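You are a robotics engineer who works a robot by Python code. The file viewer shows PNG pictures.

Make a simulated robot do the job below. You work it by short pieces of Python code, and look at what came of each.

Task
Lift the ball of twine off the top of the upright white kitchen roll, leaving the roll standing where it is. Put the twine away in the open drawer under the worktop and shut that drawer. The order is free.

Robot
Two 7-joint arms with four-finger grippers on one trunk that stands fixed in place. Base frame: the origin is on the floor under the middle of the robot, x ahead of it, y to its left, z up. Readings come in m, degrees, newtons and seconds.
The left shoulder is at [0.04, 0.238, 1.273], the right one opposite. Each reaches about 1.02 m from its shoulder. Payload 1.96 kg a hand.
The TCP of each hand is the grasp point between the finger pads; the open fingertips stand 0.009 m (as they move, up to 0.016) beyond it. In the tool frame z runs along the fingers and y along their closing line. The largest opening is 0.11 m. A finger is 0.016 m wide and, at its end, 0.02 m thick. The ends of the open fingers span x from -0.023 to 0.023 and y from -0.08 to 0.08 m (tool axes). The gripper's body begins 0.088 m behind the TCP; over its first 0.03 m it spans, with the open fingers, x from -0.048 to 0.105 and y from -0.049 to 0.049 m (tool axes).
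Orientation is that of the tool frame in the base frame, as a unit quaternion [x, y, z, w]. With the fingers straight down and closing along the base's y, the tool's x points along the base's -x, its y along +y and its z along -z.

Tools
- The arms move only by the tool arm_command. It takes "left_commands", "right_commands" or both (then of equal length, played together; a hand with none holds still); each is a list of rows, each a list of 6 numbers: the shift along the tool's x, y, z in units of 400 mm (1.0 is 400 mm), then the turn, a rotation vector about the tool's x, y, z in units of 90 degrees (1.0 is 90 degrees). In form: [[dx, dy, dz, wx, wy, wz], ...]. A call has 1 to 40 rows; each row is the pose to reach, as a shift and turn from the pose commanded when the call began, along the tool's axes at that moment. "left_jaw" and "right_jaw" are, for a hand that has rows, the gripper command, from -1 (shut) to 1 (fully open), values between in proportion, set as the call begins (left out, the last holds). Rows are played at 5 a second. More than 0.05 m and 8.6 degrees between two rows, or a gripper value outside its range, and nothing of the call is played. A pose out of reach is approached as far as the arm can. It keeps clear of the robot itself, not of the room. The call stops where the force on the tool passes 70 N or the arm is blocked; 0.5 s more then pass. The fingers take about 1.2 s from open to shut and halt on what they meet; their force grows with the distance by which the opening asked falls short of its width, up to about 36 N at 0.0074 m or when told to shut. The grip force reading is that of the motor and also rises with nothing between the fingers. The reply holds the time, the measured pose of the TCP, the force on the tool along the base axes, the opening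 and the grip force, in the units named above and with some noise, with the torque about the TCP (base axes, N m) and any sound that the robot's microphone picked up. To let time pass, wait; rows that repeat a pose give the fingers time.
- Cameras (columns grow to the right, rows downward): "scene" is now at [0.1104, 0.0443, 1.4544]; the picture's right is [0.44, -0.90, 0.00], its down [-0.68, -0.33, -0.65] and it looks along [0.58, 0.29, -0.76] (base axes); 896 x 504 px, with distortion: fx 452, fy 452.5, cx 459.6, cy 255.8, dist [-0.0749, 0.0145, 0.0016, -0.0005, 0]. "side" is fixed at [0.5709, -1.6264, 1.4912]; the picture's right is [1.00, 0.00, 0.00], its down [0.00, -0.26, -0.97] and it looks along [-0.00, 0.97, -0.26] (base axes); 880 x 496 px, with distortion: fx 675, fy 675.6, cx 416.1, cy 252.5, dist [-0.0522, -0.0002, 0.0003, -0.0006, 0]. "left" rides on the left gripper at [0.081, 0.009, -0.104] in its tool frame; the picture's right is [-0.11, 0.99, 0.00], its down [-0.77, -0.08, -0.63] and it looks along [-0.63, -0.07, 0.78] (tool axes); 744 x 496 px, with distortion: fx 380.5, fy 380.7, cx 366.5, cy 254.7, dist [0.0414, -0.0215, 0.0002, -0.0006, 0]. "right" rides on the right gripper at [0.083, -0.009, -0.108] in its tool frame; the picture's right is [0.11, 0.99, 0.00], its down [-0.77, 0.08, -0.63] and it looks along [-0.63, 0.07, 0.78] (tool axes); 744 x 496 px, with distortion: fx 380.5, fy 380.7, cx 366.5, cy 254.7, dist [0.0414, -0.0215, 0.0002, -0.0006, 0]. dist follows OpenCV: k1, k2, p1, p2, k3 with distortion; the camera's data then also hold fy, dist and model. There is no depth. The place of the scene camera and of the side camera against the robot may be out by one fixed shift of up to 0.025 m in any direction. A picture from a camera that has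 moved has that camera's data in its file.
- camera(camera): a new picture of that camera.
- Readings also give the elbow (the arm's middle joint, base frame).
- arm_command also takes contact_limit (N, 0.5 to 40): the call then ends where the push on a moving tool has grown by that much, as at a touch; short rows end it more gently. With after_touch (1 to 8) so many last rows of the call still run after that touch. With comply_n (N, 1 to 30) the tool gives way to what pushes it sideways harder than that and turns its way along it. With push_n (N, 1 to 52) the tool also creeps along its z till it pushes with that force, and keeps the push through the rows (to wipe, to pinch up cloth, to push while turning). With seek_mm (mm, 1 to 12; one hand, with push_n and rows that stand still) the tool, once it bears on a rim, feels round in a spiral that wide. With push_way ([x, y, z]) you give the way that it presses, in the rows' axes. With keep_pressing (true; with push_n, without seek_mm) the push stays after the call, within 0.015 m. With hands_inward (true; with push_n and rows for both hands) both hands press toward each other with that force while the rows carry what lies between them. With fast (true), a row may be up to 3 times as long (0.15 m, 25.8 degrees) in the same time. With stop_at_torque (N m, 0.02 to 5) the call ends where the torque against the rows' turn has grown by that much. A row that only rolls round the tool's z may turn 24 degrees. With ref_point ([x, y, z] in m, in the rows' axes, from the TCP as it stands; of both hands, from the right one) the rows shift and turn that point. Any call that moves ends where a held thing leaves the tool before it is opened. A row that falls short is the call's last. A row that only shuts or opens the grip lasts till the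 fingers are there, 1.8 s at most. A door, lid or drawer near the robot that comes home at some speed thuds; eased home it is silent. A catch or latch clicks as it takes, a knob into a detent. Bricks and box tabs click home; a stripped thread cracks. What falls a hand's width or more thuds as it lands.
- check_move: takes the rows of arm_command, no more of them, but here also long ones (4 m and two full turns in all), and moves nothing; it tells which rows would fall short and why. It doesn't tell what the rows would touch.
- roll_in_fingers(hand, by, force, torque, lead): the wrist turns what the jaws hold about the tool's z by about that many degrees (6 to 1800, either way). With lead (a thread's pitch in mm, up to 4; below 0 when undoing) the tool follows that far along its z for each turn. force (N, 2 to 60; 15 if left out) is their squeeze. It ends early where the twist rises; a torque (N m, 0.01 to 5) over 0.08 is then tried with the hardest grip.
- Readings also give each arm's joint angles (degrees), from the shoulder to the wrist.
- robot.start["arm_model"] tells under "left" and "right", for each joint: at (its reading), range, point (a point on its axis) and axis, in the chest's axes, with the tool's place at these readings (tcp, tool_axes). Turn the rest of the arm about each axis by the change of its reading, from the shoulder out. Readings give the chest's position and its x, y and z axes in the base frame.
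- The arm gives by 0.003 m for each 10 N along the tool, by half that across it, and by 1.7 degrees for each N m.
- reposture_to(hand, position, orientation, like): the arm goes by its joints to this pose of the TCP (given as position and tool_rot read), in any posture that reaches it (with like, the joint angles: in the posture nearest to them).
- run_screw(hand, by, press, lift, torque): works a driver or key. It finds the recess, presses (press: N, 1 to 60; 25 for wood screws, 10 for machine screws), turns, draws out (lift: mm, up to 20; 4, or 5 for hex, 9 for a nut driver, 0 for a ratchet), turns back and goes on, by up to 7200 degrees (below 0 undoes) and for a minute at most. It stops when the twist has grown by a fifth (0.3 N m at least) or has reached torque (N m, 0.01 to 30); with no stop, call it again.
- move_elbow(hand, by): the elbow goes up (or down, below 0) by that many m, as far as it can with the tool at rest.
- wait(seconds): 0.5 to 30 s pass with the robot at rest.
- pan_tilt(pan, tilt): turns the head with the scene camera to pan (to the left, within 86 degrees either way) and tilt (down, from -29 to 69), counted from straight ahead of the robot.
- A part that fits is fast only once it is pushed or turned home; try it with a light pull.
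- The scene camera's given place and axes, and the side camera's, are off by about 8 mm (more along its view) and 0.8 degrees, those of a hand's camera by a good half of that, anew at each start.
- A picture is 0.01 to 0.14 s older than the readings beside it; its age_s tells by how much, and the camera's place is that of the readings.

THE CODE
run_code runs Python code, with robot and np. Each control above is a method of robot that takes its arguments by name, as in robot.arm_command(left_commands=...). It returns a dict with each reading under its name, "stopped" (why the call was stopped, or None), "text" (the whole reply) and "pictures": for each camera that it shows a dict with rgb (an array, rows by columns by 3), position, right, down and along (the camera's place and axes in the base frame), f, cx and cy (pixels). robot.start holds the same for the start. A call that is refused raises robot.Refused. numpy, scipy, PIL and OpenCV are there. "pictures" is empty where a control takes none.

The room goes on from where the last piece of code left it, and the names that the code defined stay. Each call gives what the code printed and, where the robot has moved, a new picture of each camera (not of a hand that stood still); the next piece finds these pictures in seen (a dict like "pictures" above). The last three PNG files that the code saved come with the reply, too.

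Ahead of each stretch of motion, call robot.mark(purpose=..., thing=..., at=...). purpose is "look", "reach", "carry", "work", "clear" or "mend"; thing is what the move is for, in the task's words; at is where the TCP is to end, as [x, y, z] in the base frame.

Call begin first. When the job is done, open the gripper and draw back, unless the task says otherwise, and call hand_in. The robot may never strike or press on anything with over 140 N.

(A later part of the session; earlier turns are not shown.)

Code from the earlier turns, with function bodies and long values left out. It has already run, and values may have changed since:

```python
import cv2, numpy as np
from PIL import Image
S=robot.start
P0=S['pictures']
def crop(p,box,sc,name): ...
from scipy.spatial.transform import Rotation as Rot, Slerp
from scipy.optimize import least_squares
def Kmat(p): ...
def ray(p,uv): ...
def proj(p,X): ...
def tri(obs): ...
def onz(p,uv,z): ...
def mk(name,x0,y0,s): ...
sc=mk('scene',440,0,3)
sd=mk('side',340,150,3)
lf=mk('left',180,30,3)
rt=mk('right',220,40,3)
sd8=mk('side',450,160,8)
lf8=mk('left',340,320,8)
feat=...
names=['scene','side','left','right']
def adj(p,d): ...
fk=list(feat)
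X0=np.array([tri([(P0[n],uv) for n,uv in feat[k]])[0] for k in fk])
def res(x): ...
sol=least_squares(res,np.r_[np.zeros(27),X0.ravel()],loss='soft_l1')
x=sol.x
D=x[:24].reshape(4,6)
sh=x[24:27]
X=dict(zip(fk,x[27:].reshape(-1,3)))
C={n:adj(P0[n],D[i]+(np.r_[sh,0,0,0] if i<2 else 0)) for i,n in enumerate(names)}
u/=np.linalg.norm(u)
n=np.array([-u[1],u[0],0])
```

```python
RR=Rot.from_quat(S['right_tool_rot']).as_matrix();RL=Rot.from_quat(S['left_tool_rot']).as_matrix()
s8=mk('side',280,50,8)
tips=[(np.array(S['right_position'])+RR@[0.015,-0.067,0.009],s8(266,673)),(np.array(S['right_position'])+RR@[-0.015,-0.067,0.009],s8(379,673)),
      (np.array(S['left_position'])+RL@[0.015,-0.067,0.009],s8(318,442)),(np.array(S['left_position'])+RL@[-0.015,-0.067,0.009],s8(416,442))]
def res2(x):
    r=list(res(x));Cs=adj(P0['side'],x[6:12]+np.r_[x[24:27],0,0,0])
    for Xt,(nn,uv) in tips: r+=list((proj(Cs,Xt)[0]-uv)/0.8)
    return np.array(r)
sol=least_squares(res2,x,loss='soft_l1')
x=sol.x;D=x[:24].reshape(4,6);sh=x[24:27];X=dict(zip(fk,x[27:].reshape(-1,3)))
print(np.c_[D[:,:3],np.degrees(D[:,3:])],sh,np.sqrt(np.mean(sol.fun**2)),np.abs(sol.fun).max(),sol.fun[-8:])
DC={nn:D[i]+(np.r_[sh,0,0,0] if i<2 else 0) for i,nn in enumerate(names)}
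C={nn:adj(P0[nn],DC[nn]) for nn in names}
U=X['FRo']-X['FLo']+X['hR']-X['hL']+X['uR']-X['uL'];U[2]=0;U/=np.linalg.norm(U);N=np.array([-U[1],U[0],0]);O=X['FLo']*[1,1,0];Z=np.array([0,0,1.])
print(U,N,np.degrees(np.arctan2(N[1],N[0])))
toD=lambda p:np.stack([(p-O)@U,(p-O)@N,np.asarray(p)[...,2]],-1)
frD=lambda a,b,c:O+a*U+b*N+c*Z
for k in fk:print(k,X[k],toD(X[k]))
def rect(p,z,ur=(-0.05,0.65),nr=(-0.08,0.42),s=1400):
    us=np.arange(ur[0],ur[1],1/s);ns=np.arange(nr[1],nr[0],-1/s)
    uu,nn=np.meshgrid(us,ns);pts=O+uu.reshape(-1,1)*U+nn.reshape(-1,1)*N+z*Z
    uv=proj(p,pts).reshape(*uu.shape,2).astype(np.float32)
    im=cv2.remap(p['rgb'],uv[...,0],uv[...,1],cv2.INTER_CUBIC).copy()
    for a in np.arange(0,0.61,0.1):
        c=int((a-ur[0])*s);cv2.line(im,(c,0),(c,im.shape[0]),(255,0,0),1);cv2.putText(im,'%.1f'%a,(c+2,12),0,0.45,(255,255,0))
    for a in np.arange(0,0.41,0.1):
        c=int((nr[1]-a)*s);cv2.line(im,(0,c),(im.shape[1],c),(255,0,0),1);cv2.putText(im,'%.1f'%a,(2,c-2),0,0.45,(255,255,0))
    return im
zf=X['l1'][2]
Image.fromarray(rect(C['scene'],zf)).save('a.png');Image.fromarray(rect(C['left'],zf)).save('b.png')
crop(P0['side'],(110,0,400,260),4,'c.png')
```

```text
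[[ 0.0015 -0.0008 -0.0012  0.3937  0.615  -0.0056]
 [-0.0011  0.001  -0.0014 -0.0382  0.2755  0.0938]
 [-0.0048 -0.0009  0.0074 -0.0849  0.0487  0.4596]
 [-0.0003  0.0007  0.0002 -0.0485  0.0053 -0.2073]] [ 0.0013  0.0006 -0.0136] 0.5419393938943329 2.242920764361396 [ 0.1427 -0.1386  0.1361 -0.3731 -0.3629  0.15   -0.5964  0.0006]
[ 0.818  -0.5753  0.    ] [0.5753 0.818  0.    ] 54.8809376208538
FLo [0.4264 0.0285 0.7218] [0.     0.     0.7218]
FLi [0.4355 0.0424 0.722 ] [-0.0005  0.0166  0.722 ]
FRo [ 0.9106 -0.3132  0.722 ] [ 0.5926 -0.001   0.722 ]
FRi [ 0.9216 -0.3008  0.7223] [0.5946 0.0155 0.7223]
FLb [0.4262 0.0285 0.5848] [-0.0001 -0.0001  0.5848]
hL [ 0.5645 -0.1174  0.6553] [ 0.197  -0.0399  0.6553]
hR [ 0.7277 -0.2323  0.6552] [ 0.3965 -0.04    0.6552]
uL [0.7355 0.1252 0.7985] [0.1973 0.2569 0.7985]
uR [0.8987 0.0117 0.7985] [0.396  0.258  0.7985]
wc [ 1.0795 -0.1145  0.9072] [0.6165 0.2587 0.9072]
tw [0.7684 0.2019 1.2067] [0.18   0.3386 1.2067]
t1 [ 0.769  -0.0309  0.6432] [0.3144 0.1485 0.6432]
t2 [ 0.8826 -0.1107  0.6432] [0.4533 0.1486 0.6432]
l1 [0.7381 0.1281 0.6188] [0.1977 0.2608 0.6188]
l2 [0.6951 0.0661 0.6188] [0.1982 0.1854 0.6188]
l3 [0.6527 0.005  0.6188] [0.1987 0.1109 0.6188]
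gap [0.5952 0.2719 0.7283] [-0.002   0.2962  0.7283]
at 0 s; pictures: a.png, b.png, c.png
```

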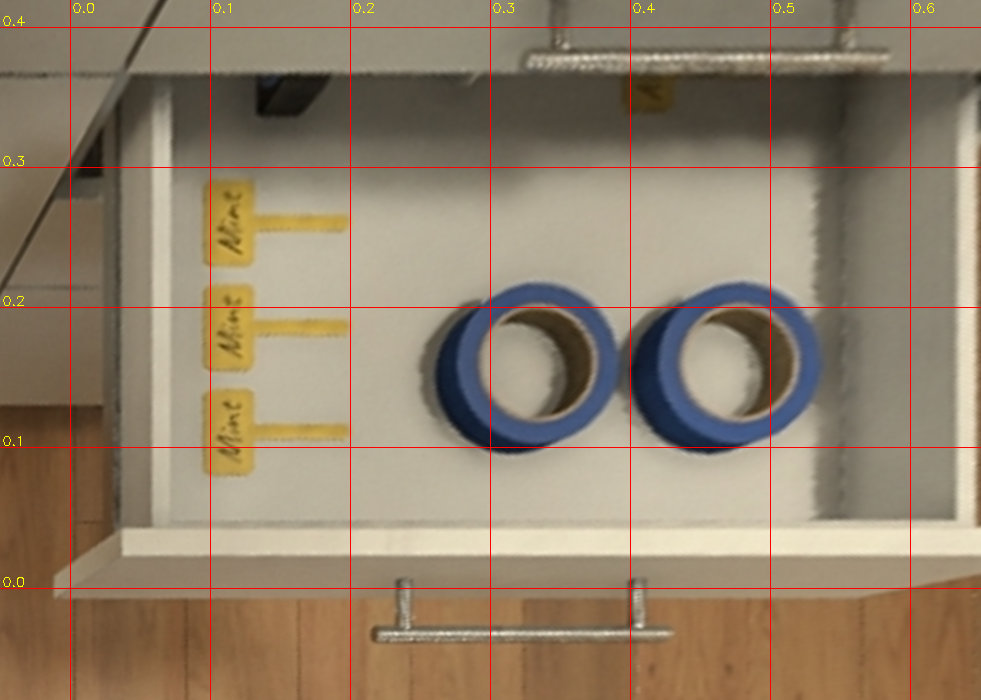

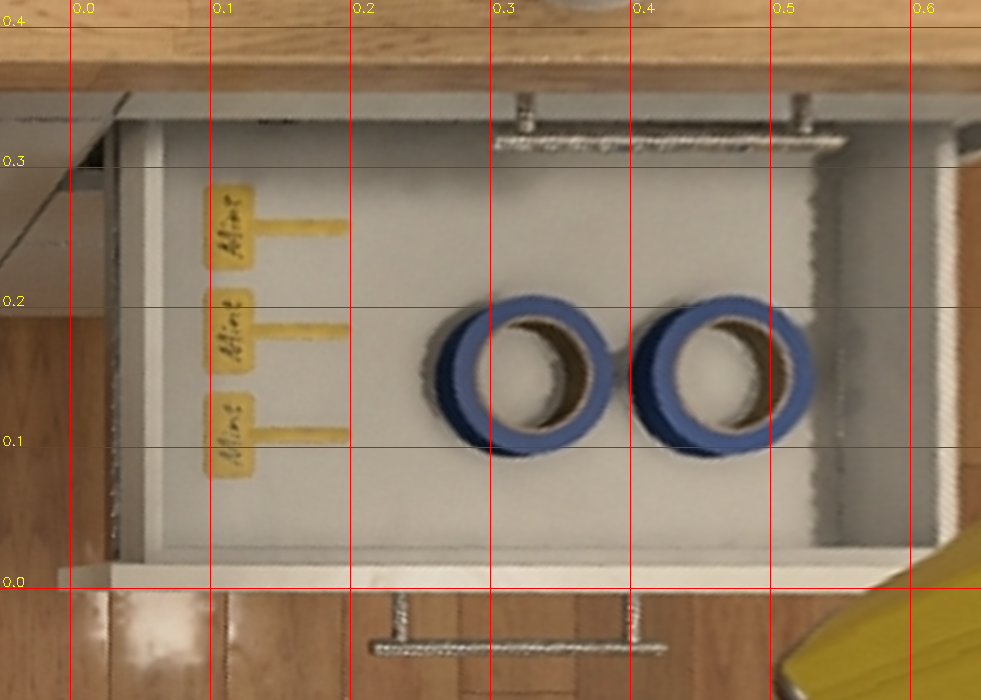

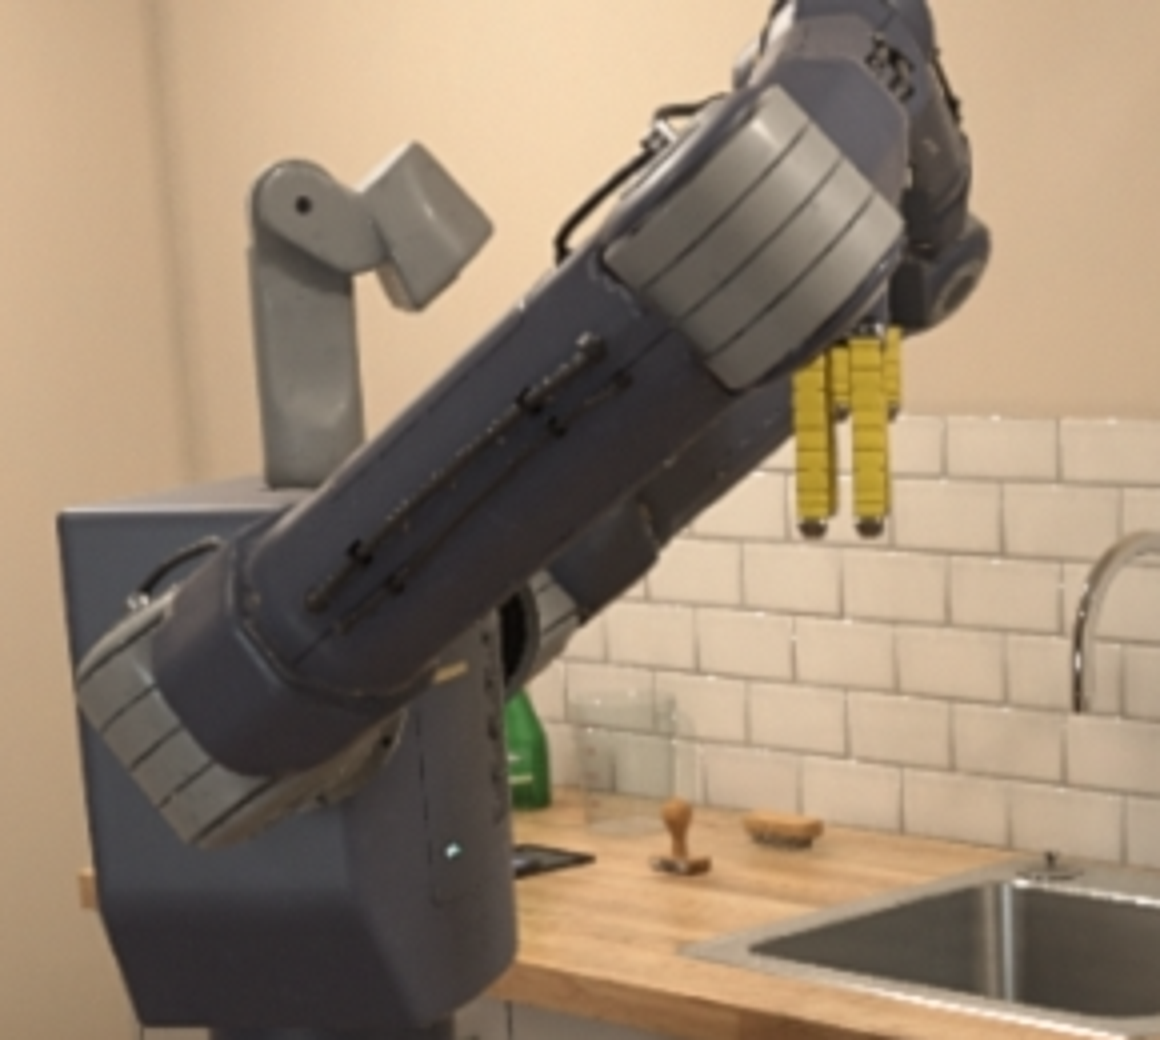

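```python
AM=S['arm_model'];chest=np.array(S['chest position'])
def fk_arm(hand,q):
    m=AM[hand];R=np.eye(3);t=np.zeros(3);pts=[]
    for i in range(7):
        p=np.array(m['point'][i]);a=np.array(m['axis'][i]);a=a/np.linalg.norm(a)
        pts.append(R@p+t+chest)
        Ri=Rot.from_rotvec(a*np.radians(q[i]-m['at'][i])).as_matrix()
        t=R@(p-Ri@p)+t;R=R@Ri
    return R@np.array(m['tcp'])+t+chest,R@np.array(m['tool_axes']).T,np.array(pts)
def ori(az,tilt,roll=0):
    R0=np.array([[-1,0,0],[0,1,0],[0,0,-1.]])
    return Rot.from_euler('z',az,degrees=True).as_matrix()@Rot.from_euler('y',-tilt,degrees=True).as_matrix()@R0@Rot.from_euler('z',roll,degrees=True).as_matrix()
def boxpts(x,y,z,s=0.012):
    g=[np.linspace(a,b,max(2,int((b-a)/s)+1)) for a,b in(x,y,z)]
    return np.array(np.meshgrid(*g)).reshape(3,-1).T
def handpts(w=0.1):
    f=np.r_[boxpts((-.023,.023),(w/2,w/2+.025),(-.088,.012)),boxpts((-.023,.023),(-w/2-.025,-w/2),(-.088,.012))]
    b=np.r_[boxpts((-.048,.05),(-.049,.049),(-.15,-.088)),boxpts((.05,.11),(-.035,.045),(-.145,-.088))]
    c=np.array([[.052*np.cos(a),.052*np.sin(a),z] for a in np.linspace(0,6.28,20) for z in np.linspace(-.27,-.15,9)])
    return np.r_[f,b,c]
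def dbox(P,lo,hi):
    lo=np.array(lo);hi=np.array(hi);d=np.maximum(lo-P,P-hi);return np.linalg.norm(np.maximum(d,0),axis=1)+np.minimum(d.max(1),0)
def dcyl(P,c,r,z0,z1):
    d=np.c_[np.linalg.norm(P[:,:2]-c,axis=1)-r,np.maximum(z0-P[:,2],P[:,2]-z1)];return np.linalg.norm(np.maximum(d,0),axis=1)+np.minimum(d.max(1),0)
def clear(pos,R,w=0.1,s=0,HP=None):
    P=toD(pos+(handpts(w) if HP is None else HP)@R.T)
    return dict(top=dbox(P,(-2,.259,.868),(.62,1,.908)).min(),cab=dbox(P,(-2,.296,.727),(.6,1,.868)).min(),uh=dbox(P,(.197,.251,.792),(.397,.3,.805)).min(),
      front=dbox(P,(0,s,.585),(.595,s+.018,.722)).min(),hd=dbox(P,(.197,s-.046,.649),(.397,s,.661)).min(),lw=dbox(P,(.02,s,.6),(.04,.6,.705)).min(),tape=dcyl(P,(.316,s+.149),.056,.618,.644).min(),floor=dbox(P,(.02,s,.6),(.57,.6,.618)).min(),
      roll=dcyl(P,(.178,.338),.055,.9,1.137).min())
HP=handpts(0.1);out=[]
for hand,shd in(('left',[.04,.238,1.273]),('right',[.04,-.238,1.273])):
  for pl in[(.22,.075),(.228,.222),(.215,.148),(.25,.24)]:
    for roll in(0,180):
      best=[]
      for az in range(-50,70,5):
        for tilt in range(0,56,5):
            R=ori(az,tilt,roll);p=frD(*pl,.662);d=np.linalg.norm(p-R[:,2]*.228-shd)
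            if d>.78: continue
            c=clear(p,R,HP=HP);c.pop('floor');t_=c.pop('tape');k=min(c,key=c.get);best.append((round(c[k],3),k,az,tilt,round(d,3),round(t_,3)))
      best.sort(reverse=True);print(hand,pl,roll,[tuple(map(str,b)) for b in best[:3]])
print(max(np.linalg.norm((lambda P:P[5]-P[1])(fk_arm('left',[0,0,0,e,0,0,0])[2])) for e in range(2,60)))
for e in (2,10,20,30,40):print(e,np.linalg.norm((lambda P:P[5]-P[1])(fk_arm('left',[0,0,0,e,0,0,0])[2])))
```

```text
left (0.22, 0.075) 0 [('0.028', 'front', '55', '0', '0.77', '0.006'), ('0.028', 'front', '50', '0', '0.77', '0.008'), ('0.027', 'front', '60', '0', '0.77', '0.006')]
left (0.22, 0.075) 180 [('0.029', 'front', '55', '0', '0.77', '0.006'), ('0.028', 'front', '50', '0', '0.77', '0.008'), ('0.027', 'front', '60', '0', '0.77', '0.006')]
left (0.228, 0.222) 0 [('0.038', 'lw', '15', '45', '0.734', '-0.007'), ('0.038', 'front', '20', '40', '0.742', '-0.006'), ('0.038', 'cab', '15', '40', '0.736', '-0.006')]
left (0.228, 0.222) 180 [('0.023', 'uh', '30', '55', '0.765', '-0.008'), ('0.022', 'front', '35', '55', '0.775', '-0.008'), ('0.02', 'uh', '25', '55', '0.755', '-0.008')]
left (0.215, 0.148) 0 [('0.05', 'uh', '-40', '5', '0.766', '0.032'), ('0.049', 'uh', '-20', '10', '0.749', '0.023'), ('0.049', 'uh', '-35', '5', '0.765', '0.036')]
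left (0.215, 0.148) 180 [('0.055', 'uh', '-35', '35', '0.7', '0.04'), ('0.055', 'front', '-35', '40', '0.696', '0.042'), ('0.051', 'uh', '-30', '25', '0.713', '0.034')]
left (0.25, 0.24) 0 [('0.04', 'cab', '25', '55', '0.774', '-0.005'), ('0.038', 'cab', '25', '50', '0.771', '-0.007'), ('0.037', 'cab', '20', '55', '0.765', '-0.008')]
left (0.25, 0.24) 180 [('0.001', 'uh', '25', '55', '0.774', '-0.005'), ('-0.002', 'uh', '25', '50', '0.771', '-0.007'), ('-0.002', 'uh', '20', '55', '0.765', '-0.008')]
right (0.22, 0.075) 0 [('0.028', 'front', '55', '0', '0.747', '0.006'), ('0.028', 'front', '50', '0', '0.747', '0.008'), ('0.027', 'front', '60', '0', '0.747', '0.006')]
right (0.22, 0.075) 180 [('0.029', 'front', '55', '0', '0.747', '0.006'), ('0.028', 'front', '50', '0', '0.747', '0.008'), ('0.027', 'front', '60', '0', '0.747', '0.006')]
right (0.228, 0.222) 0 [('0.038', 'lw', '15', '45', '0.758', '-0.007'), ('0.038', 'front', '20', '40', '0.761', '-0.006'), ('0.038', 'cab', '15', '40', '0.762', '-0.006')]
right (0.228, 0.222) 180 [('0.026', 'uh', '55', '50', '0.779', '0.003'), ('0.023', 'uh', '50', '50', '0.772', '0.001'), ('0.023', 'uh', '30', '55', '0.756', '-0.008')]
right (0.215, 0.148) 0 [('0.049', 'uh', '-20', '10', '0.774', '0.023'), ('0.048', 'uh', '-25', '10', '0.776', '0.028'), ('0.048', 'uh', '-30', '10', '0.778', '0.032')]
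right (0.215, 0.148) 180 [('0.055', 'uh', '-35', '35', '0.766', '0.04'), ('0.055', 'front', '-35', '40', '0.768', '0.042'), ('0.051', 'uh', '-30', '25', '0.761', '0.034')]
right (0.25, 0.24) 0 [('0.042', 'cab', '30', '50', '0.777', '-0.002'), ('0.04', 'cab', '25', '55', '0.776', '-0.005'), ('0.039', 'front', '35', '50', '0.779', '0.001')]
right (0.25, 0.24) 180 [('0.008', 'uh', '35', '55', '0.779', '-0.001'), ('0.004', 'uh', '30', '55', '0.777', '-0.001'), ('0.001', 'uh', '25', '55', '0.776', '-0.005')]
0.7887831054399362
2 0.7869938705965851
10 0.7887831054399362
20 0.7857011652978457
30 0.7767349339305507
40 0.7619560079731923
at 0 s; pictures: none, as the robot has not moved
```

```python
from scipy.interpolate import splprep, splev
cmd={'p':np.array(S['left_position']),'R':Rot.from_quat(S['left_tool_rot']).as_matrix()}
def torows(poses,p0=None,R0=None):
    p0=cmd['p'] if p0 is None else p0;R0=cmd['R'] if R0 is None else R0
    return [[float(v) for v in np.r_[R0.T@(p-p0)/0.4,np.degrees(Rot.from_matrix(R0.T@R).as_rotvec())/90]] for p,R in poses]
def path(wps,vmax=0.04,blend=0.05,p0=None,R0=None,ramp=3,ramp_end=None):
    # wps: list of (p,R); rounded corners, eased speed
    p0=cmd['p'] if p0 is None else p0;R0=cmd['R'] if R0 is None else R0
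    W=[np.r_[p0,0,0,0]]+[np.r_[p,Rot.from_matrix(R@R0.T).as_rotvec()*0.3] for p,R in wps]
    pts=[W[0]]
    for i in range(1,len(W)-1):
        a,b,c=W[i-1],W[i],W[i+1];la=np.linalg.norm(a-b);lc=np.linalg.norm(c-b)
        bl=blend[i-1] if hasattr(blend,'__len__') else blend
        A=b+(a-b)*min(bl/la,.5);B=b+(c-b)*min(bl/lc,.5)
        pts+=[(1-t)**2*A+2*t*(1-t)*b+t*t*B for t in np.linspace(0,1,15)]
    pts=np.array(pts+[W[-1]]);dd=np.diff(pts,axis=0)
    s=np.r_[0,np.cumsum(np.maximum(np.linalg.norm(dd[:,:3],axis=1),np.linalg.norm(dd[:,3:],axis=1))+1e-9)]
    re=ramp if ramp_end is None else ramp_end
    for n_ in range(1,200):
        v=np.minimum(1,np.minimum((np.arange(n_)+.7)/ramp,(n_-np.arange(n_)-.3)/re))
        if v.sum()*vmax>=s[-1]:break
    ss=np.cumsum(v)/v.sum()*s[-1]
    Q=np.array([np.interp(ss,s,pts[:,j]) for j in range(6)]).T
    return [(q[:3],Rot.from_rotvec(q[3:]/0.3).as_matrix()@R0) for q in Q]
def show(r):
    print({k:r[k] for k in r if k.startswith('left') or k in('stopped','clock')})
    for l in r['text'].split('\n'):
        if not(l.startswith('left_') or l.startswith('right_') or l.startswith('chest') or l.startswith('clock')):print('  ',l)
def play(poses,**kw):
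    global last
    r=robot.arm_command(left_commands=torows(poses),**kw);last=r
    if r['stopped']: cmd['p']=np.array(r['left_position']);cmd['R']=Rot.from_quat(r['left_tool_rot']).as_matrix()
    else: cmd['p'],cmd['R']=poses[-1][0].copy(),poses[-1][1].copy()
    show(r);return r
Rg=ori(0,10);G=np.array([0.768,0.202,1.177]);pre=G-Rg[:,2]*0.10
Rp=ori(-20,10);PL=frD(.208,.148,.66)
test=[(pre,Rg),(G,Rg),(G+Z*.06,Rg),(frD(.19,.14,1.23),ori(-10,10)),(frD(.2,.14,.9),Rp),(PL+Z*.08,Rp),(PL,Rp),(PL+Z*.13,Rp),(frD(.15,-.06,.79),ori(30,45)),(frD(.15,-.05,.68),ori(30,45)),(frD(.15,.29,.68),ori(30,45))]
print(robot.check_move(left_commands=torows(test))['text'])
print(len(path([(pre+[-.06,0,.04],Rg),(pre,Rg)])))
```

```text
left hand would fall short: row 1, 2, 3 (row 1: joint 7 at its end (1 is at the shoulder); short by 0.025 m and 1.0 degrees; another posture of the arm reaches the last pose)
14
at 0 s; pictures: scene, side
```

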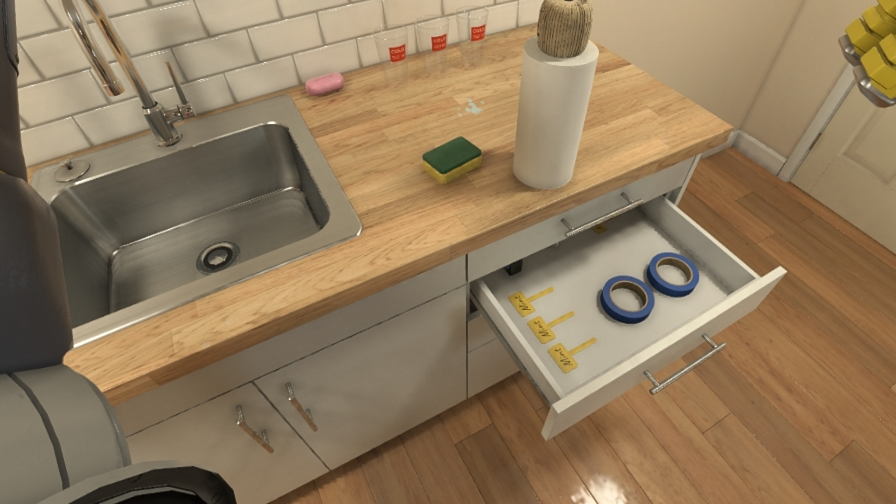

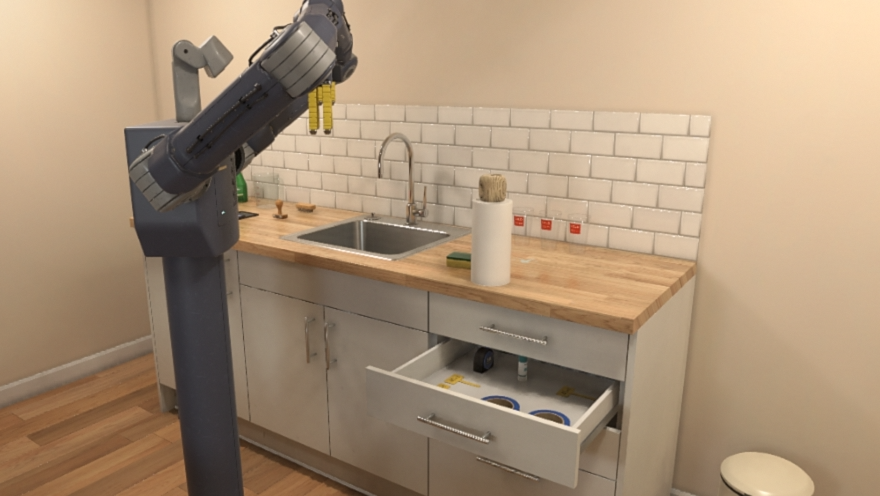

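```python
def ik(p,R,q0,hand='left'):
    q0=np.array(q0,float)
    def f(q):
        pp,RR_,_=fk_arm(hand,q)
        return np.r_[(pp-p)*1000,Rot.from_matrix(RR_@R.T).as_rotvec()*300,(q-q0)*0.02]
    return least_squares(f,q0).x
def sim(wps,q=None,p0=None,R0=None):
    q=np.array(S['left_joint angles']) if q is None else q;p0=cmd['p'] if p0 is None else p0;R0=cmd['R'] if R0 is None else R0
    for p,R in wps:
        for pp,R_ in path([(p,R)],p0=p0,R0=R0,ramp=1): q=ik(pp,R_,q)
        p0,R0=p,R;P=fk_arm('left',q)
        print(np.round(p,3),np.round(q),'err %.4f'%np.linalg.norm(P[0]-p),'elbow',np.round(toD(P[2][3]),2))
for az,tilt in((-20,10),(-25,15),(-35,15),(20,15)):
    Rg=ori(az,tilt);pre=G-Rg[:,2]*0.10;Rp=ori(-20,tilt)
    test=[(pre,Rg),(G,Rg),(G+Z*.06,Rg),(frD(.19,.14,1.23),Rp),(frD(.2,.14,.9),Rp),(PL,Rp),(PL+Z*.13,Rp),(frD(.15,-.06,.79),ori(20,45)),(frD(.15,-.05,.68),ori(20,45)),(frD(.15,.29,.68),ori(20,45))]
    print(az,tilt,robot.check_move(left_commands=torows(test))['text']);sim(test)
    print({k:round(float(v),3) for k,v in clear(PL,Rp).items()})
```

```text
-20 10 left hand would fall short: row 1, 2, 3, 4 (row 1: joint 7 at its end (1 is at the shoulder); short by 0.148 m and 10.0 degrees; another posture of the arm reaches the last pose)
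[0.752 0.208 1.275] [ 112.   25.  -97.   61. -113.  112. -200.] err 0.0000 elbow [-0.21  0.3   1.42]
[0.768 0.202 1.177] [ 103.   26.  -96.   64. -115.  104. -194.] err 0.0000 elbow [-0.2   0.31  1.36]
[0.768 0.202 1.237] [ 108.   24.  -97.   60. -114.  109. -199.] err 0.0000 elbow [-0.2  0.3  1.4]
[0.662 0.034 1.23 ] [ 108.   18.  -91.   82. -116.  109. -171.] err 0.0000 elbow [-0.16  0.27  1.4 ]
[0.67  0.028 0.9  ] [  80.   17.  -96.   81. -131.   86. -158.] err 0.0000 elbow [-0.14  0.27  1.19]
[0.682 0.03  0.66 ] [  59.    6.  -95.   49. -132.   65. -166.] err 0.0000 elbow [-0.13  0.18  1.04]
[0.682 0.03  0.79 ] [  70.   13.  -97.   70. -133.   77. -160.] err 0.0000 elbow [-0.14  0.24  1.12]
[ 0.515 -0.107  0.79 ] [  67.   -8. -116.   90. -192.  123.  -91.] err 0.0000 elbow [-0.06  0.1   1.09]
[ 0.52  -0.099  0.68 ] [  54.   -8. -117.   74. -195.  109.  -87.] err 0.0000 elbow [-0.1   0.07  1.01]
[0.716 0.179 0.68 ] [  59.   19. -106.   69. -185.   71.  -90.] err 0.0000 elbow [-0.21  0.25  1.04]
{'top': 0.069, 'cab': 0.073, 'uh': 0.049, 'front': 0.049, 'hd': 0.07, 'lw': 0.043, 'tape': 0.028, 'floor': 0.026, 'roll': 0.095}
-25 15 left hand would fall short: row 1, 2, 3, 4, 10 (row 1: joint 7 at its end (1 is at the shoulder); short by 0.146 m and 12.0 degrees; another posture of the arm reaches the last pose)
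[0.745 0.213 1.274] [ 110.   30.  -94.   69. -113.  107. -199.] err 0.0000 elbow [-0.24  0.32  1.41]
[0.768 0.202 1.177] [ 102.   29.  -93.   69. -116.   99. -195.] err 0.0000 elbow [-0.22  0.33  1.35]
[0.768 0.202 1.237] [ 107.   27.  -93.   65. -114.  103. -199.] err 0.0000 elbow [-0.22  0.32  1.39]
[0.662 0.034 1.23 ] [ 107.   20.  -89.   86. -119.  106. -166.] err 0.0000 elbow [-0.17  0.28  1.4 ]
[0.67  0.028 0.9  ] [  79.   19.  -95.   86. -136.   84. -153.] err 0.0000 elbow [-0.16  0.28  1.18]
[0.682 0.03  0.66 ] [  58.    9.  -95.   55. -138.   61. -159.] err 0.0000 elbow [-0.15  0.19  1.04]
[0.682 0.03  0.79 ] [  69.   16.  -96.   74. -138.   74. -154.] err 0.0000 elbow [-0.15  0.25  1.12]
[ 0.515 -0.107  0.79 ] [  66.   -7. -115.   90. -193.  124.  -92.] err 0.0000 elbow [-0.07  0.1   1.08]
[ 0.52  -0.099  0.68 ] [  54.   -8. -116.   74. -197.  109.  -88.] err 0.0000 elbow [-0.11  0.07  1.  ]
[0.716 0.179 0.68 ] [  58.   19. -105.   69. -185.   72.  -91.] err 0.0000 elbow [-0.21  0.25  1.04]
{'top': 0.074, 'cab': 0.074, 'uh': 0.052, 'front': 0.047, 'hd': 0.069, 'lw': 0.034, 'tape': 0.028, 'floor': 0.024, 'roll': 0.102}
-35 15 left hand would fall short: row 1, 2, 3, 4, 10 (row 1: joint 7 at its end (1 is at the shoulder); short by 0.195 m and 20.0 degrees; another posture of the arm reaches the last pose)
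[0.747 0.217 1.274] [ 110.   30.  -93.   67. -111.  107. -211.] err 0.0000 elbow [-0.24  0.32  1.41]
[0.768 0.202 1.177] [ 102.   29.  -92.   68. -113.   98. -206.] err 0.0000 elbow [-0.22  0.33  1.35]
[0.768 0.202 1.237] [ 107.   27.  -93.   64. -112.  103. -210.] err 0.0000 elbow [-0.22  0.32  1.39]
[0.662 0.034 1.23 ] [ 107.   20.  -89.   86. -119.  106. -166.] err 0.0000 elbow [-0.17  0.28  1.4 ]
[0.67  0.028 0.9  ] [  78.   19.  -95.   86. -136.   84. -153.] err 0.0000 elbow [-0.16  0.28  1.18]
[0.682 0.03  0.66 ] [  58.    9.  -95.   55. -138.   61. -159.] err 0.0000 elbow [-0.15  0.19  1.04]
[0.682 0.03  0.79 ] [  69.   16.  -96.   74. -139.   74. -154.] err 0.0000 elbow [-0.15  0.25  1.11]
[ 0.515 -0.107  0.79 ] [  66.   -7. -115.   90. -194.  124.  -92.] err 0.0000 elbow [-0.07  0.1   1.08]
[ 0.52  -0.099  0.68 ] [  54.   -7. -115.   74. -197.  109.  -88.] err 0.0000 elbow [-0.11  0.07  1.  ]
[0.716 0.179 0.68 ] [  58.   19. -105.   69. -186.   72.  -91.] err 0.0000 elbow [-0.21  0.25  1.04]
{'top': 0.074, 'cab': 0.074, 'uh': 0.052, 'front': 0.047, 'hd': 0.069, 'lw': 0.034, 'tape': 0.028, 'floor': 0.024, 'roll': 0.102}
20 15 left hand would fall short: row 10 (row 10: joint 3, 5 at its end (1 is at the shoulder); short by 0.109 m and 1.0 degrees; another posture of the arm reaches the last pose)
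[0.744 0.193 1.274] [ 112.   24.  -97.   69. -123.  114. -154.] err 0.0000 elbow [-0.21  0.3   1.43]
[0.768 0.202 1.177] [ 104.   25.  -96.   69. -125.  106. -150.] err 0.0000 elbow [-0.2   0.31  1.37]
[0.768 0.202 1.237] [ 109.   24.  -97.   65. -124.  110. -155.] err 0.0000 elbow [-0.19  0.3   1.4 ]
[0.662 0.034 1.23 ] [ 107.   20.  -90.   86. -118.  105. -166.] err 0.0000 elbow [-0.17  0.28  1.4 ]
[0.67  0.028 0.9  ] [  79.   19.  -97.   86. -135.   82. -152.] err 0.0000 elbow [-0.16  0.28  1.19]
[0.682 0.03  0.66 ] [  59.    9.  -97.   55. -137.   60. -158.] err 0.0000 elbow [-0.15  0.19  1.04]
[0.682 0.03  0.79 ] [  70.   15.  -98.   74. -137.   73. -154.] err 0.0000 elbow [-0.15  0.25  1.12]
[ 0.515 -0.107  0.79 ] [  66.   -8. -116.   90. -192.  123.  -91.] err 0.0000 elbow [-0.06  0.1   1.09]
[ 0.52  -0.099  0.68 ] [  54.   -8. -117.   74. -195.  109.  -87.] err 0.0000 elbow [-0.1   0.07  1.01]
[0.716 0.179 0.68 ] [  59.   19. -106.   69. -185.   71.  -90.] err 0.0000 elbow [-0.21  0.25  1.04]
{'top': 0.074, 'cab': 0.074, 'uh': 0.052, 'front': 0.047, 'hd': 0.069, 'lw': 0.034, 'tape': 0.028, 'floor': 0.024, 'roll': 0.102}
at 0 s; pictures: scene, side
```

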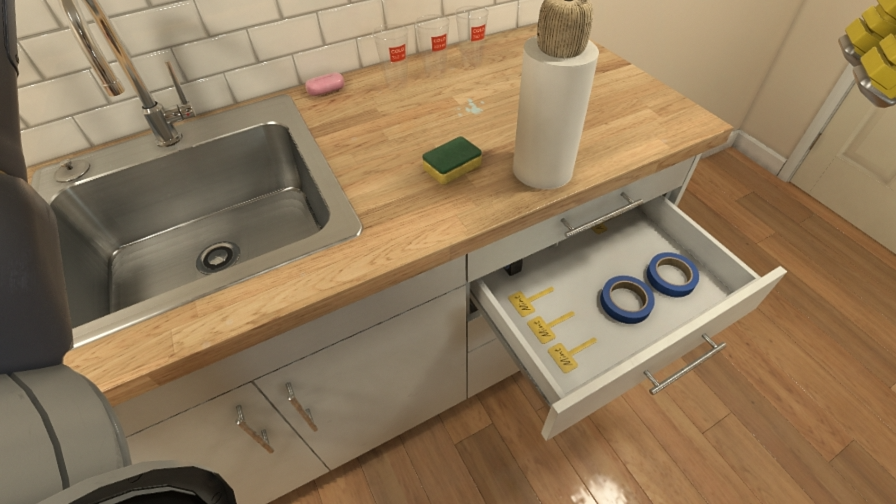

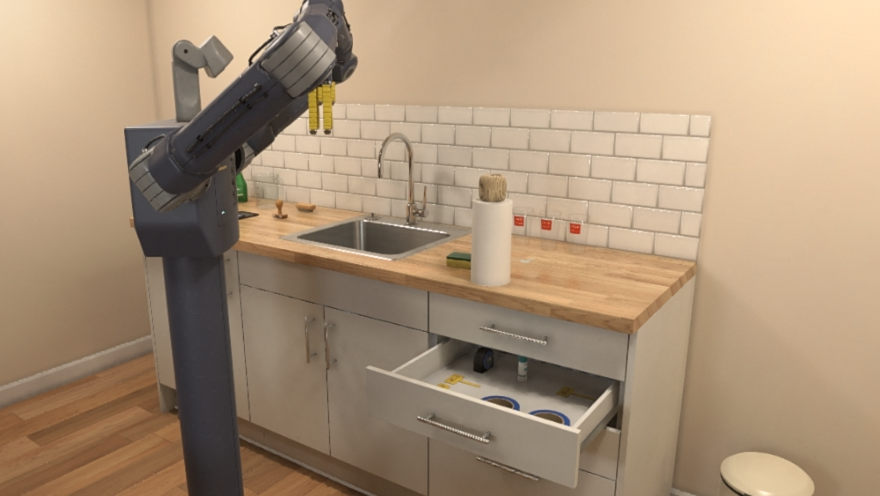

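```python
Rg=ori(22,15);pre=G-Rg[:,2]*0.085
robot.mark(purpose='reach',thing='ball of twine',at=[float(v) for v in G])
ps=path([(G-Rg[:,2]*0.14,Rg),(pre,Rg)],blend=0.06)
print(len(ps))
r=play(ps,left_jaw=1)
```

```text
15
{'stopped': None, 'clock': 3.5, 'left_position': [0.7483, 0.1948, 1.259], 'left_tool_rot': [-0.188, 0.973, 0.024, 0.129], 'left_wrist_force': [0.6, 0.7, -0.4], 'left_ft_torque': [0.02, -0.01, -0.01], 'left_width': 0.1099, 'left_grasp_force': 0.1, 'left_joint angles': [111.2, 24.0, -97.4, 68.9, -123.1, 112.5, -151.3], 'left_elbow': [0.4323, 0.389, 1.4196], "left joints allow a turn about the tool's z of": [20.0, -340.0]}
   left joints allow a turn about the tool's z of: [20.0, -340.0]
   head pan, tilt: [26.1, 49.4]
at 3 s; pictures: scene, left, side
```

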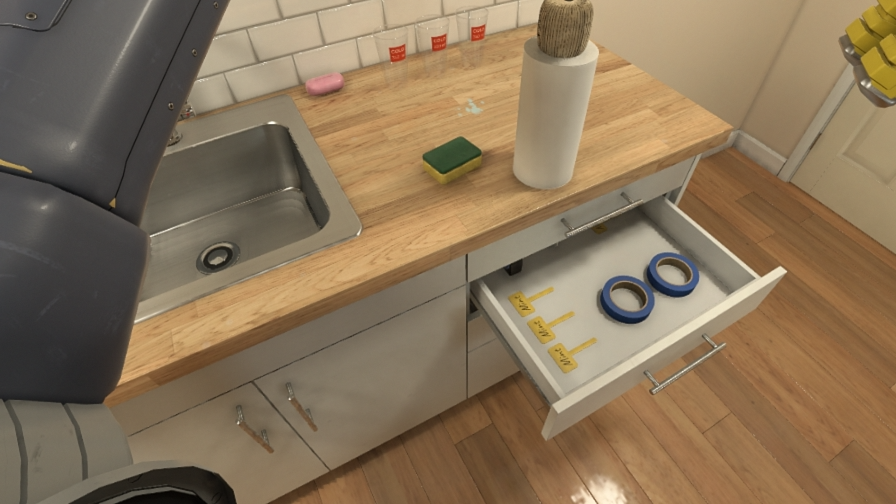

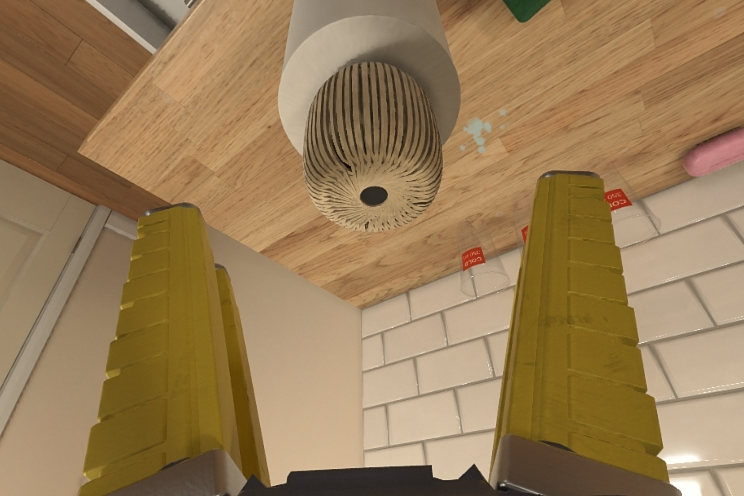

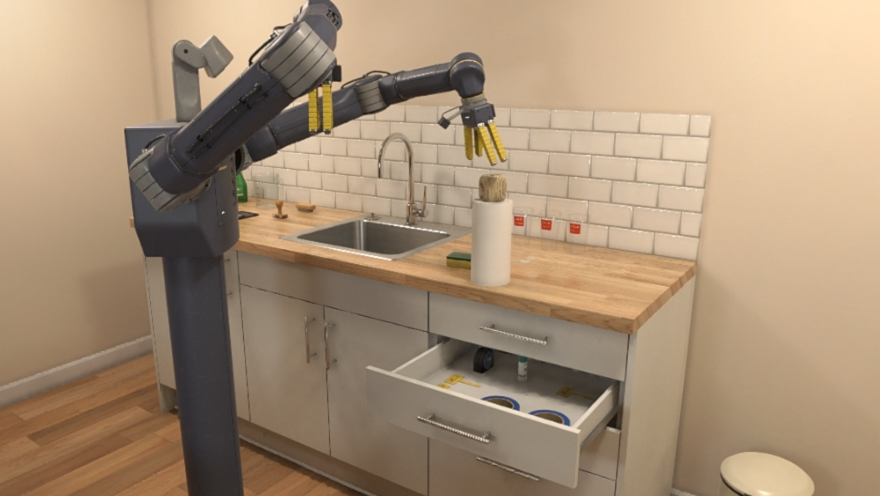

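```python
P1={k:dict(v) for k,v in seen.items()};r1=last
p1=np.array(r1['left_position']);R1=Rot.from_quat(r1['left_tool_rot']).as_matrix()
print(tri([(P1['left'],(373.5,195.5)),(C['side'],sd8(345,122)[1])]))
print(tri([(P1['left'],(373.5,195.5)),(P0['left'],lf8(419,593)[1])]))
print('pred',proj(P1['left'],X['tw']),proj(P1['left'],X['wc']))
im=Image.fromarray(P1['side']['rgb']).crop((420,40,540,220)).resize((840,1260),Image.BICUBIC);im=np.array(im)
for sx in(-.015,.015):
    for sy in(-.067,.067):
        t=p1+R1@[sx,sy,.009];print(sx,sy,proj(P1['left'],t))
        uv=(proj(C['side'],t)[0]-[420,40]+.5)*7;cv2.circle(im,tuple(uv.astype(int)),3,(255,0,0),-1)
for z in(1.207,1.177,1.137):
    uv=(proj(C['side'],np.r_[X['tw'][:2],z])[0]-[420,40]+.5)*7;cv2.circle(im,tuple(uv.astype(int)),3,(0,0,255),-1)
for t in([0,0,-.228],[.081,0,-.104],[.11,0,-.145],[.11,0,-.088]):
    uv=(proj(C['side'],p1+R1@t)[0]-[420,40]+.5)*7;cv2.circle(im,tuple(uv.astype(int)),3,(0,255,0),-1)
Image.fromarray(im).save('a.png')
im=np.array(Image.fromarray(P1['left']['rgb']).resize((1488,992),Image.BICUBIC))
for z,rr in((1.137,.055),(1.19,.037),(1.155,.037)):
    for a in np.linspace(0,6.28,60):
        uv=(proj(P1['left'],np.r_[X['tw'][:2]+rr*np.array([np.cos(a),np.sin(a)]),z])[0]+.5)*2;cv2.circle(im,tuple(uv.astype(int)),2,(255,0,0),-1)
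for sx in(-.023,-.007,.007,.023):
    for sy in(-.075,-.055,0,.055,.075):
        uv=(proj(P1['left'],p1+R1@[sx,sy,.005])[0]+.5)*2;cv2.circle(im,tuple(uv.astype(int)),3,(0,0,255),-1)
Image.fromarray(im).save('b.png')
```

```text
(array([0.7701, 0.2073, 1.2095]), array([0.0006, 0.0006]))
(array([0.7717, 0.2036, 1.2043]), array([0.0056, 0.0056]))
pred [[363.5654 185.4027]] [[ 69.0797 149.5133]]
-0.015 -0.067 [[200.1603 276.7524]]
-0.015 0.067 [[544.8082 247.8213]]
0.015 -0.067 [[167.0604 213.3783]]
0.015 0.067 [[562.1833 175.6047]]
at 3 s; pictures: a.png, b.png
```

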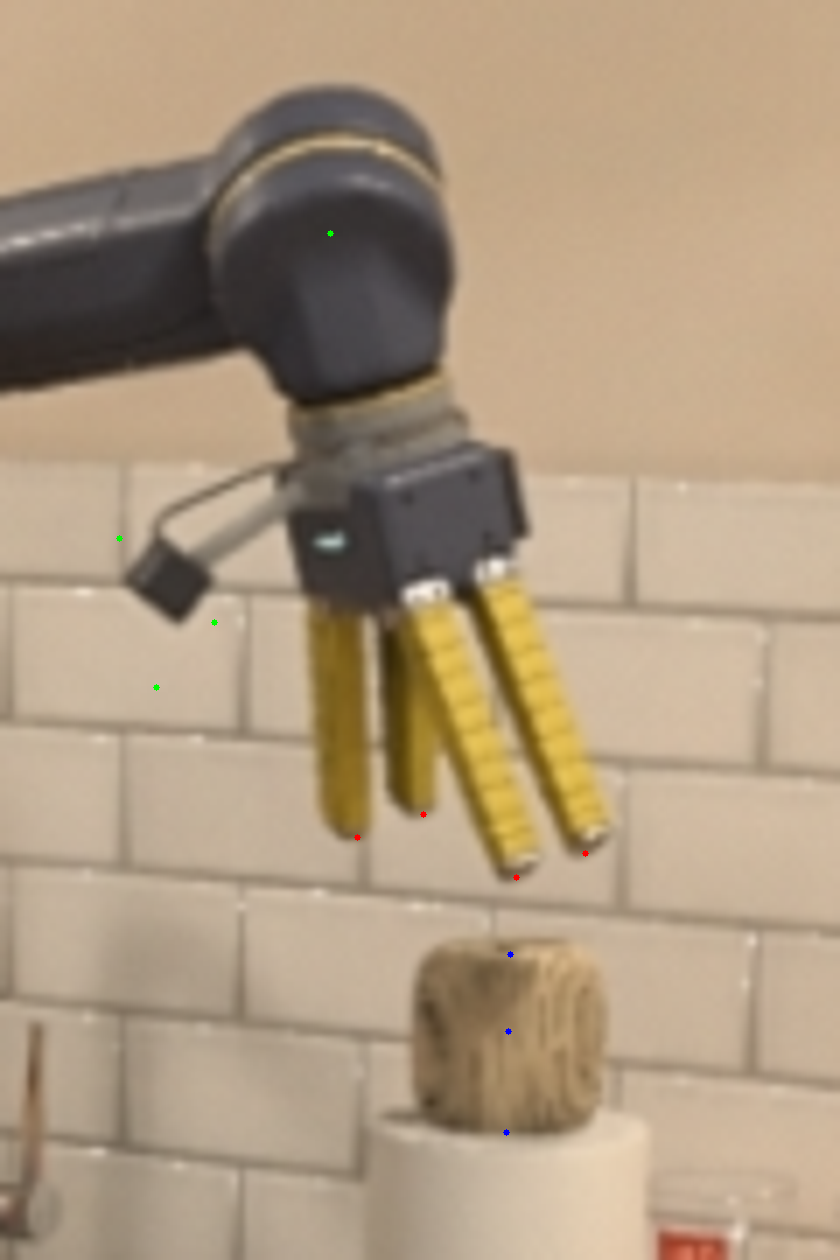

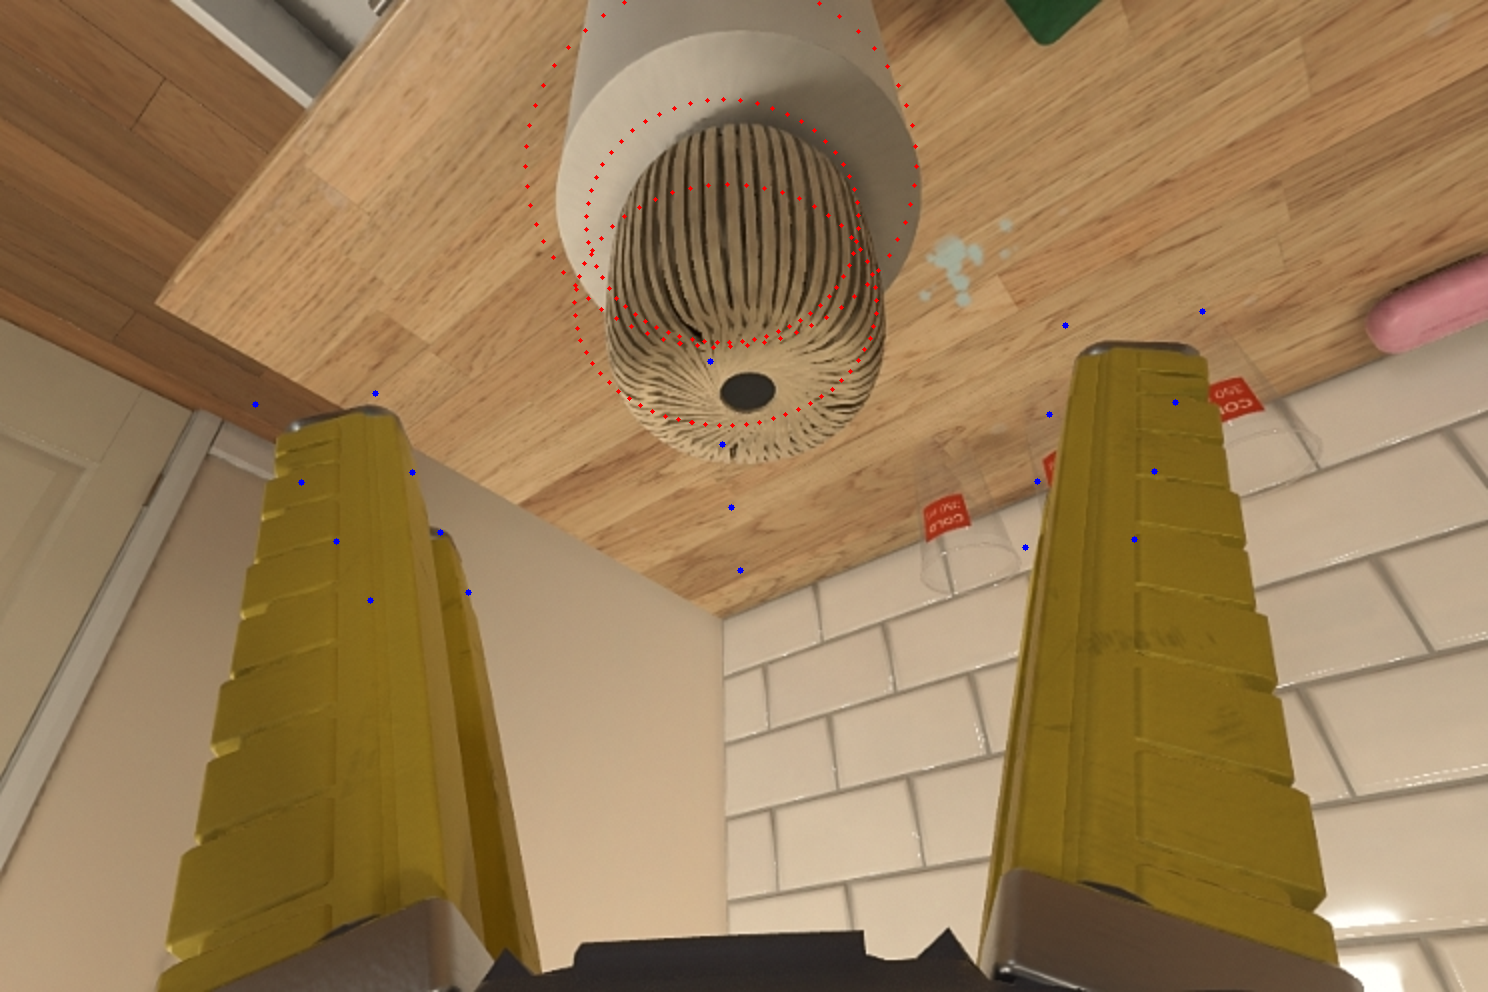

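```python
def handadj(p,Rtool,d):
    T=Rtool@RL.T
    return adj(p,np.r_[T@d[:3],T@d[3:]])
s7=mk('side',420,40,7)
tips1=[((.015,-.067,.009),s7(518,877)),((-.015,-.067,.009),s7(589,849)),((.015,.067,.009),s7(348,840)),((-.015,.067,.009),s7(415,816))]
def res3(x):
    r=list(res2(x));Xx=dict(zip(fk,x[27:].reshape(-1,3)))
    Cl=handadj(P1['left'],R1,x[12:18]);Cs=adj(P0['side'],x[6:12]+np.r_[x[24:27],0,0,0])
    r+=list((proj(Cl,Xx['tw'])[0]-(373.5,195.5))/1.0)+list((proj(Cl,Xx['wc'])[0]-(78,151))/1.0)
    a=proj(Cl,p1+R1@[.022,-.066,.004])[0];b=proj(Cl,p1+R1@[.022,.066,.004])[0]
    m=(a+b)/2-(np.array([339,424])+np.array([1141,351]))/4
    r+=[m[0]/1.2,m[1]/5]
    for t,(nn,uv) in tips1:r+=list((proj(Cs,p1+R1@t)[0]-uv)/0.8)
    return np.array(r)
sol=least_squares(res3,x,loss='soft_l1')
x=sol.x;D=x[:24].reshape(4,6);sh=x[24:27];X=dict(zip(fk,x[27:].reshape(-1,3)))
print(np.c_[D[:,:3],np.degrees(D[:,3:])],sh,np.sqrt(np.mean(sol.fun**2)),np.abs(sol.fun).max(),sol.fun[-14:])
DC={nn:D[i]+(np.r_[sh,0,0,0] if i<2 else 0) for i,nn in enumerate(names)}
C={nn:adj(P0[nn],DC[nn]) for nn in names}
U=X['FRo']-X['FLo']+X['hR']-X['hL']+X['uR']-X['uL'];U[2]=0;U/=np.linalg.norm(U);N=np.array([-U[1],U[0],0]);O=X['FLo']*[1,1,0]
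print(np.degrees(np.arctan2(N[1],N[0])))
for k in fk:print(k,X[k],toD(X[k]))
Cl=handadj(P1['left'],R1,DC['left'])
im=np.array(Image.fromarray(P1['left']['rgb']).resize((1488,992),Image.BICUBIC))
zt=X['tw'][2]
for z,rr in((zt-.066,.054),(zt-.017,.036),(zt-.05,.036)):
    for a in np.linspace(0,6.28,60):
        uv=(proj(Cl,np.r_[X['tw'][:2]+rr*np.array([np.cos(a),np.sin(a)]),z])[0]+.5)*2;cv2.circle(im,tuple(uv.astype(int)),2,(255,0,0),-1)
for sx in(-.023,-.007,.007,.023):
    for sy in(-.075,-.055,0,.055,.075):
        uv=(proj(Cl,p1+R1@[sx,sy,.005])[0]+.5)*2;cv2.circle(im,tuple(uv.astype(int)),3,(0,0,255),-1)
Image.fromarray(im).save('b.png')
```

```text
[[ 0.0004 -0.0004 -0.0015  0.5061  0.6484  0.286 ]
 [-0.0001 -0.0001 -0.0009 -0.1035  0.2159  0.1167]
 [-0.0092 -0.0044  0.0087  0.1659 -0.1094  0.8787]
 [-0.0006  0.0007  0.0004 -0.0224 -0.0263  0.0212]] [ 0.0012 -0.0016 -0.0118] 0.6090090041365517 2.9047730275764887 [-0.2255 -0.1297 -0.2372 -0.2924 -0.1199  0.1011 -0.7904  0.1267 -1.1031
  0.711   1.3141 -0.4815  1.0631 -0.3022]
55.14355176332922
FLo [0.4263 0.0298 0.7196] [0.     0.     0.7196]
FLi [0.4355 0.0437 0.7198] [-0.0004  0.0167  0.7198]
FRo [ 0.9135 -0.3108  0.7198] [ 0.5945 -0.001   0.7198]
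FRi [ 0.9246 -0.2984  0.72  ] [0.5965 0.0155 0.72  ]
FLb [0.4261 0.03   0.5822] [-0.0002  0.      0.5822]
hL [ 0.5657 -0.1159  0.6528] [ 0.1977 -0.0398  0.6528]
hR [ 0.73   -0.2303  0.6527] [ 0.3979 -0.0399  0.6527]
uL [0.7369 0.1284 0.7962] [0.1985 0.2584 0.7962]
uR [0.9012 0.0152 0.7963] [0.3981 0.2594 0.7963]
wc [ 1.0835 -0.1106  0.9056] [0.6195 0.2604 0.9056]
tw [0.7693 0.2047 1.207 ] [0.1815 0.3395 1.207 ]
t1 [ 0.7721 -0.0281  0.6387] [0.3168 0.1501 0.6387]
t2 [ 0.8868 -0.1077  0.6387] [0.4565 0.1503 0.6387]
l1 [0.7397 0.1318 0.6153] [0.1989 0.2628 0.6153]
l2 [0.6967 0.0692 0.6153] [0.1994 0.1869 0.6153]
l3 [0.6543 0.0075 0.6153] [0.1998 0.112  0.6153]
gap [0.5956 0.2757 0.7252] [-0.0015  0.2985  0.7252]
at 3 s; pictures: b.png
```

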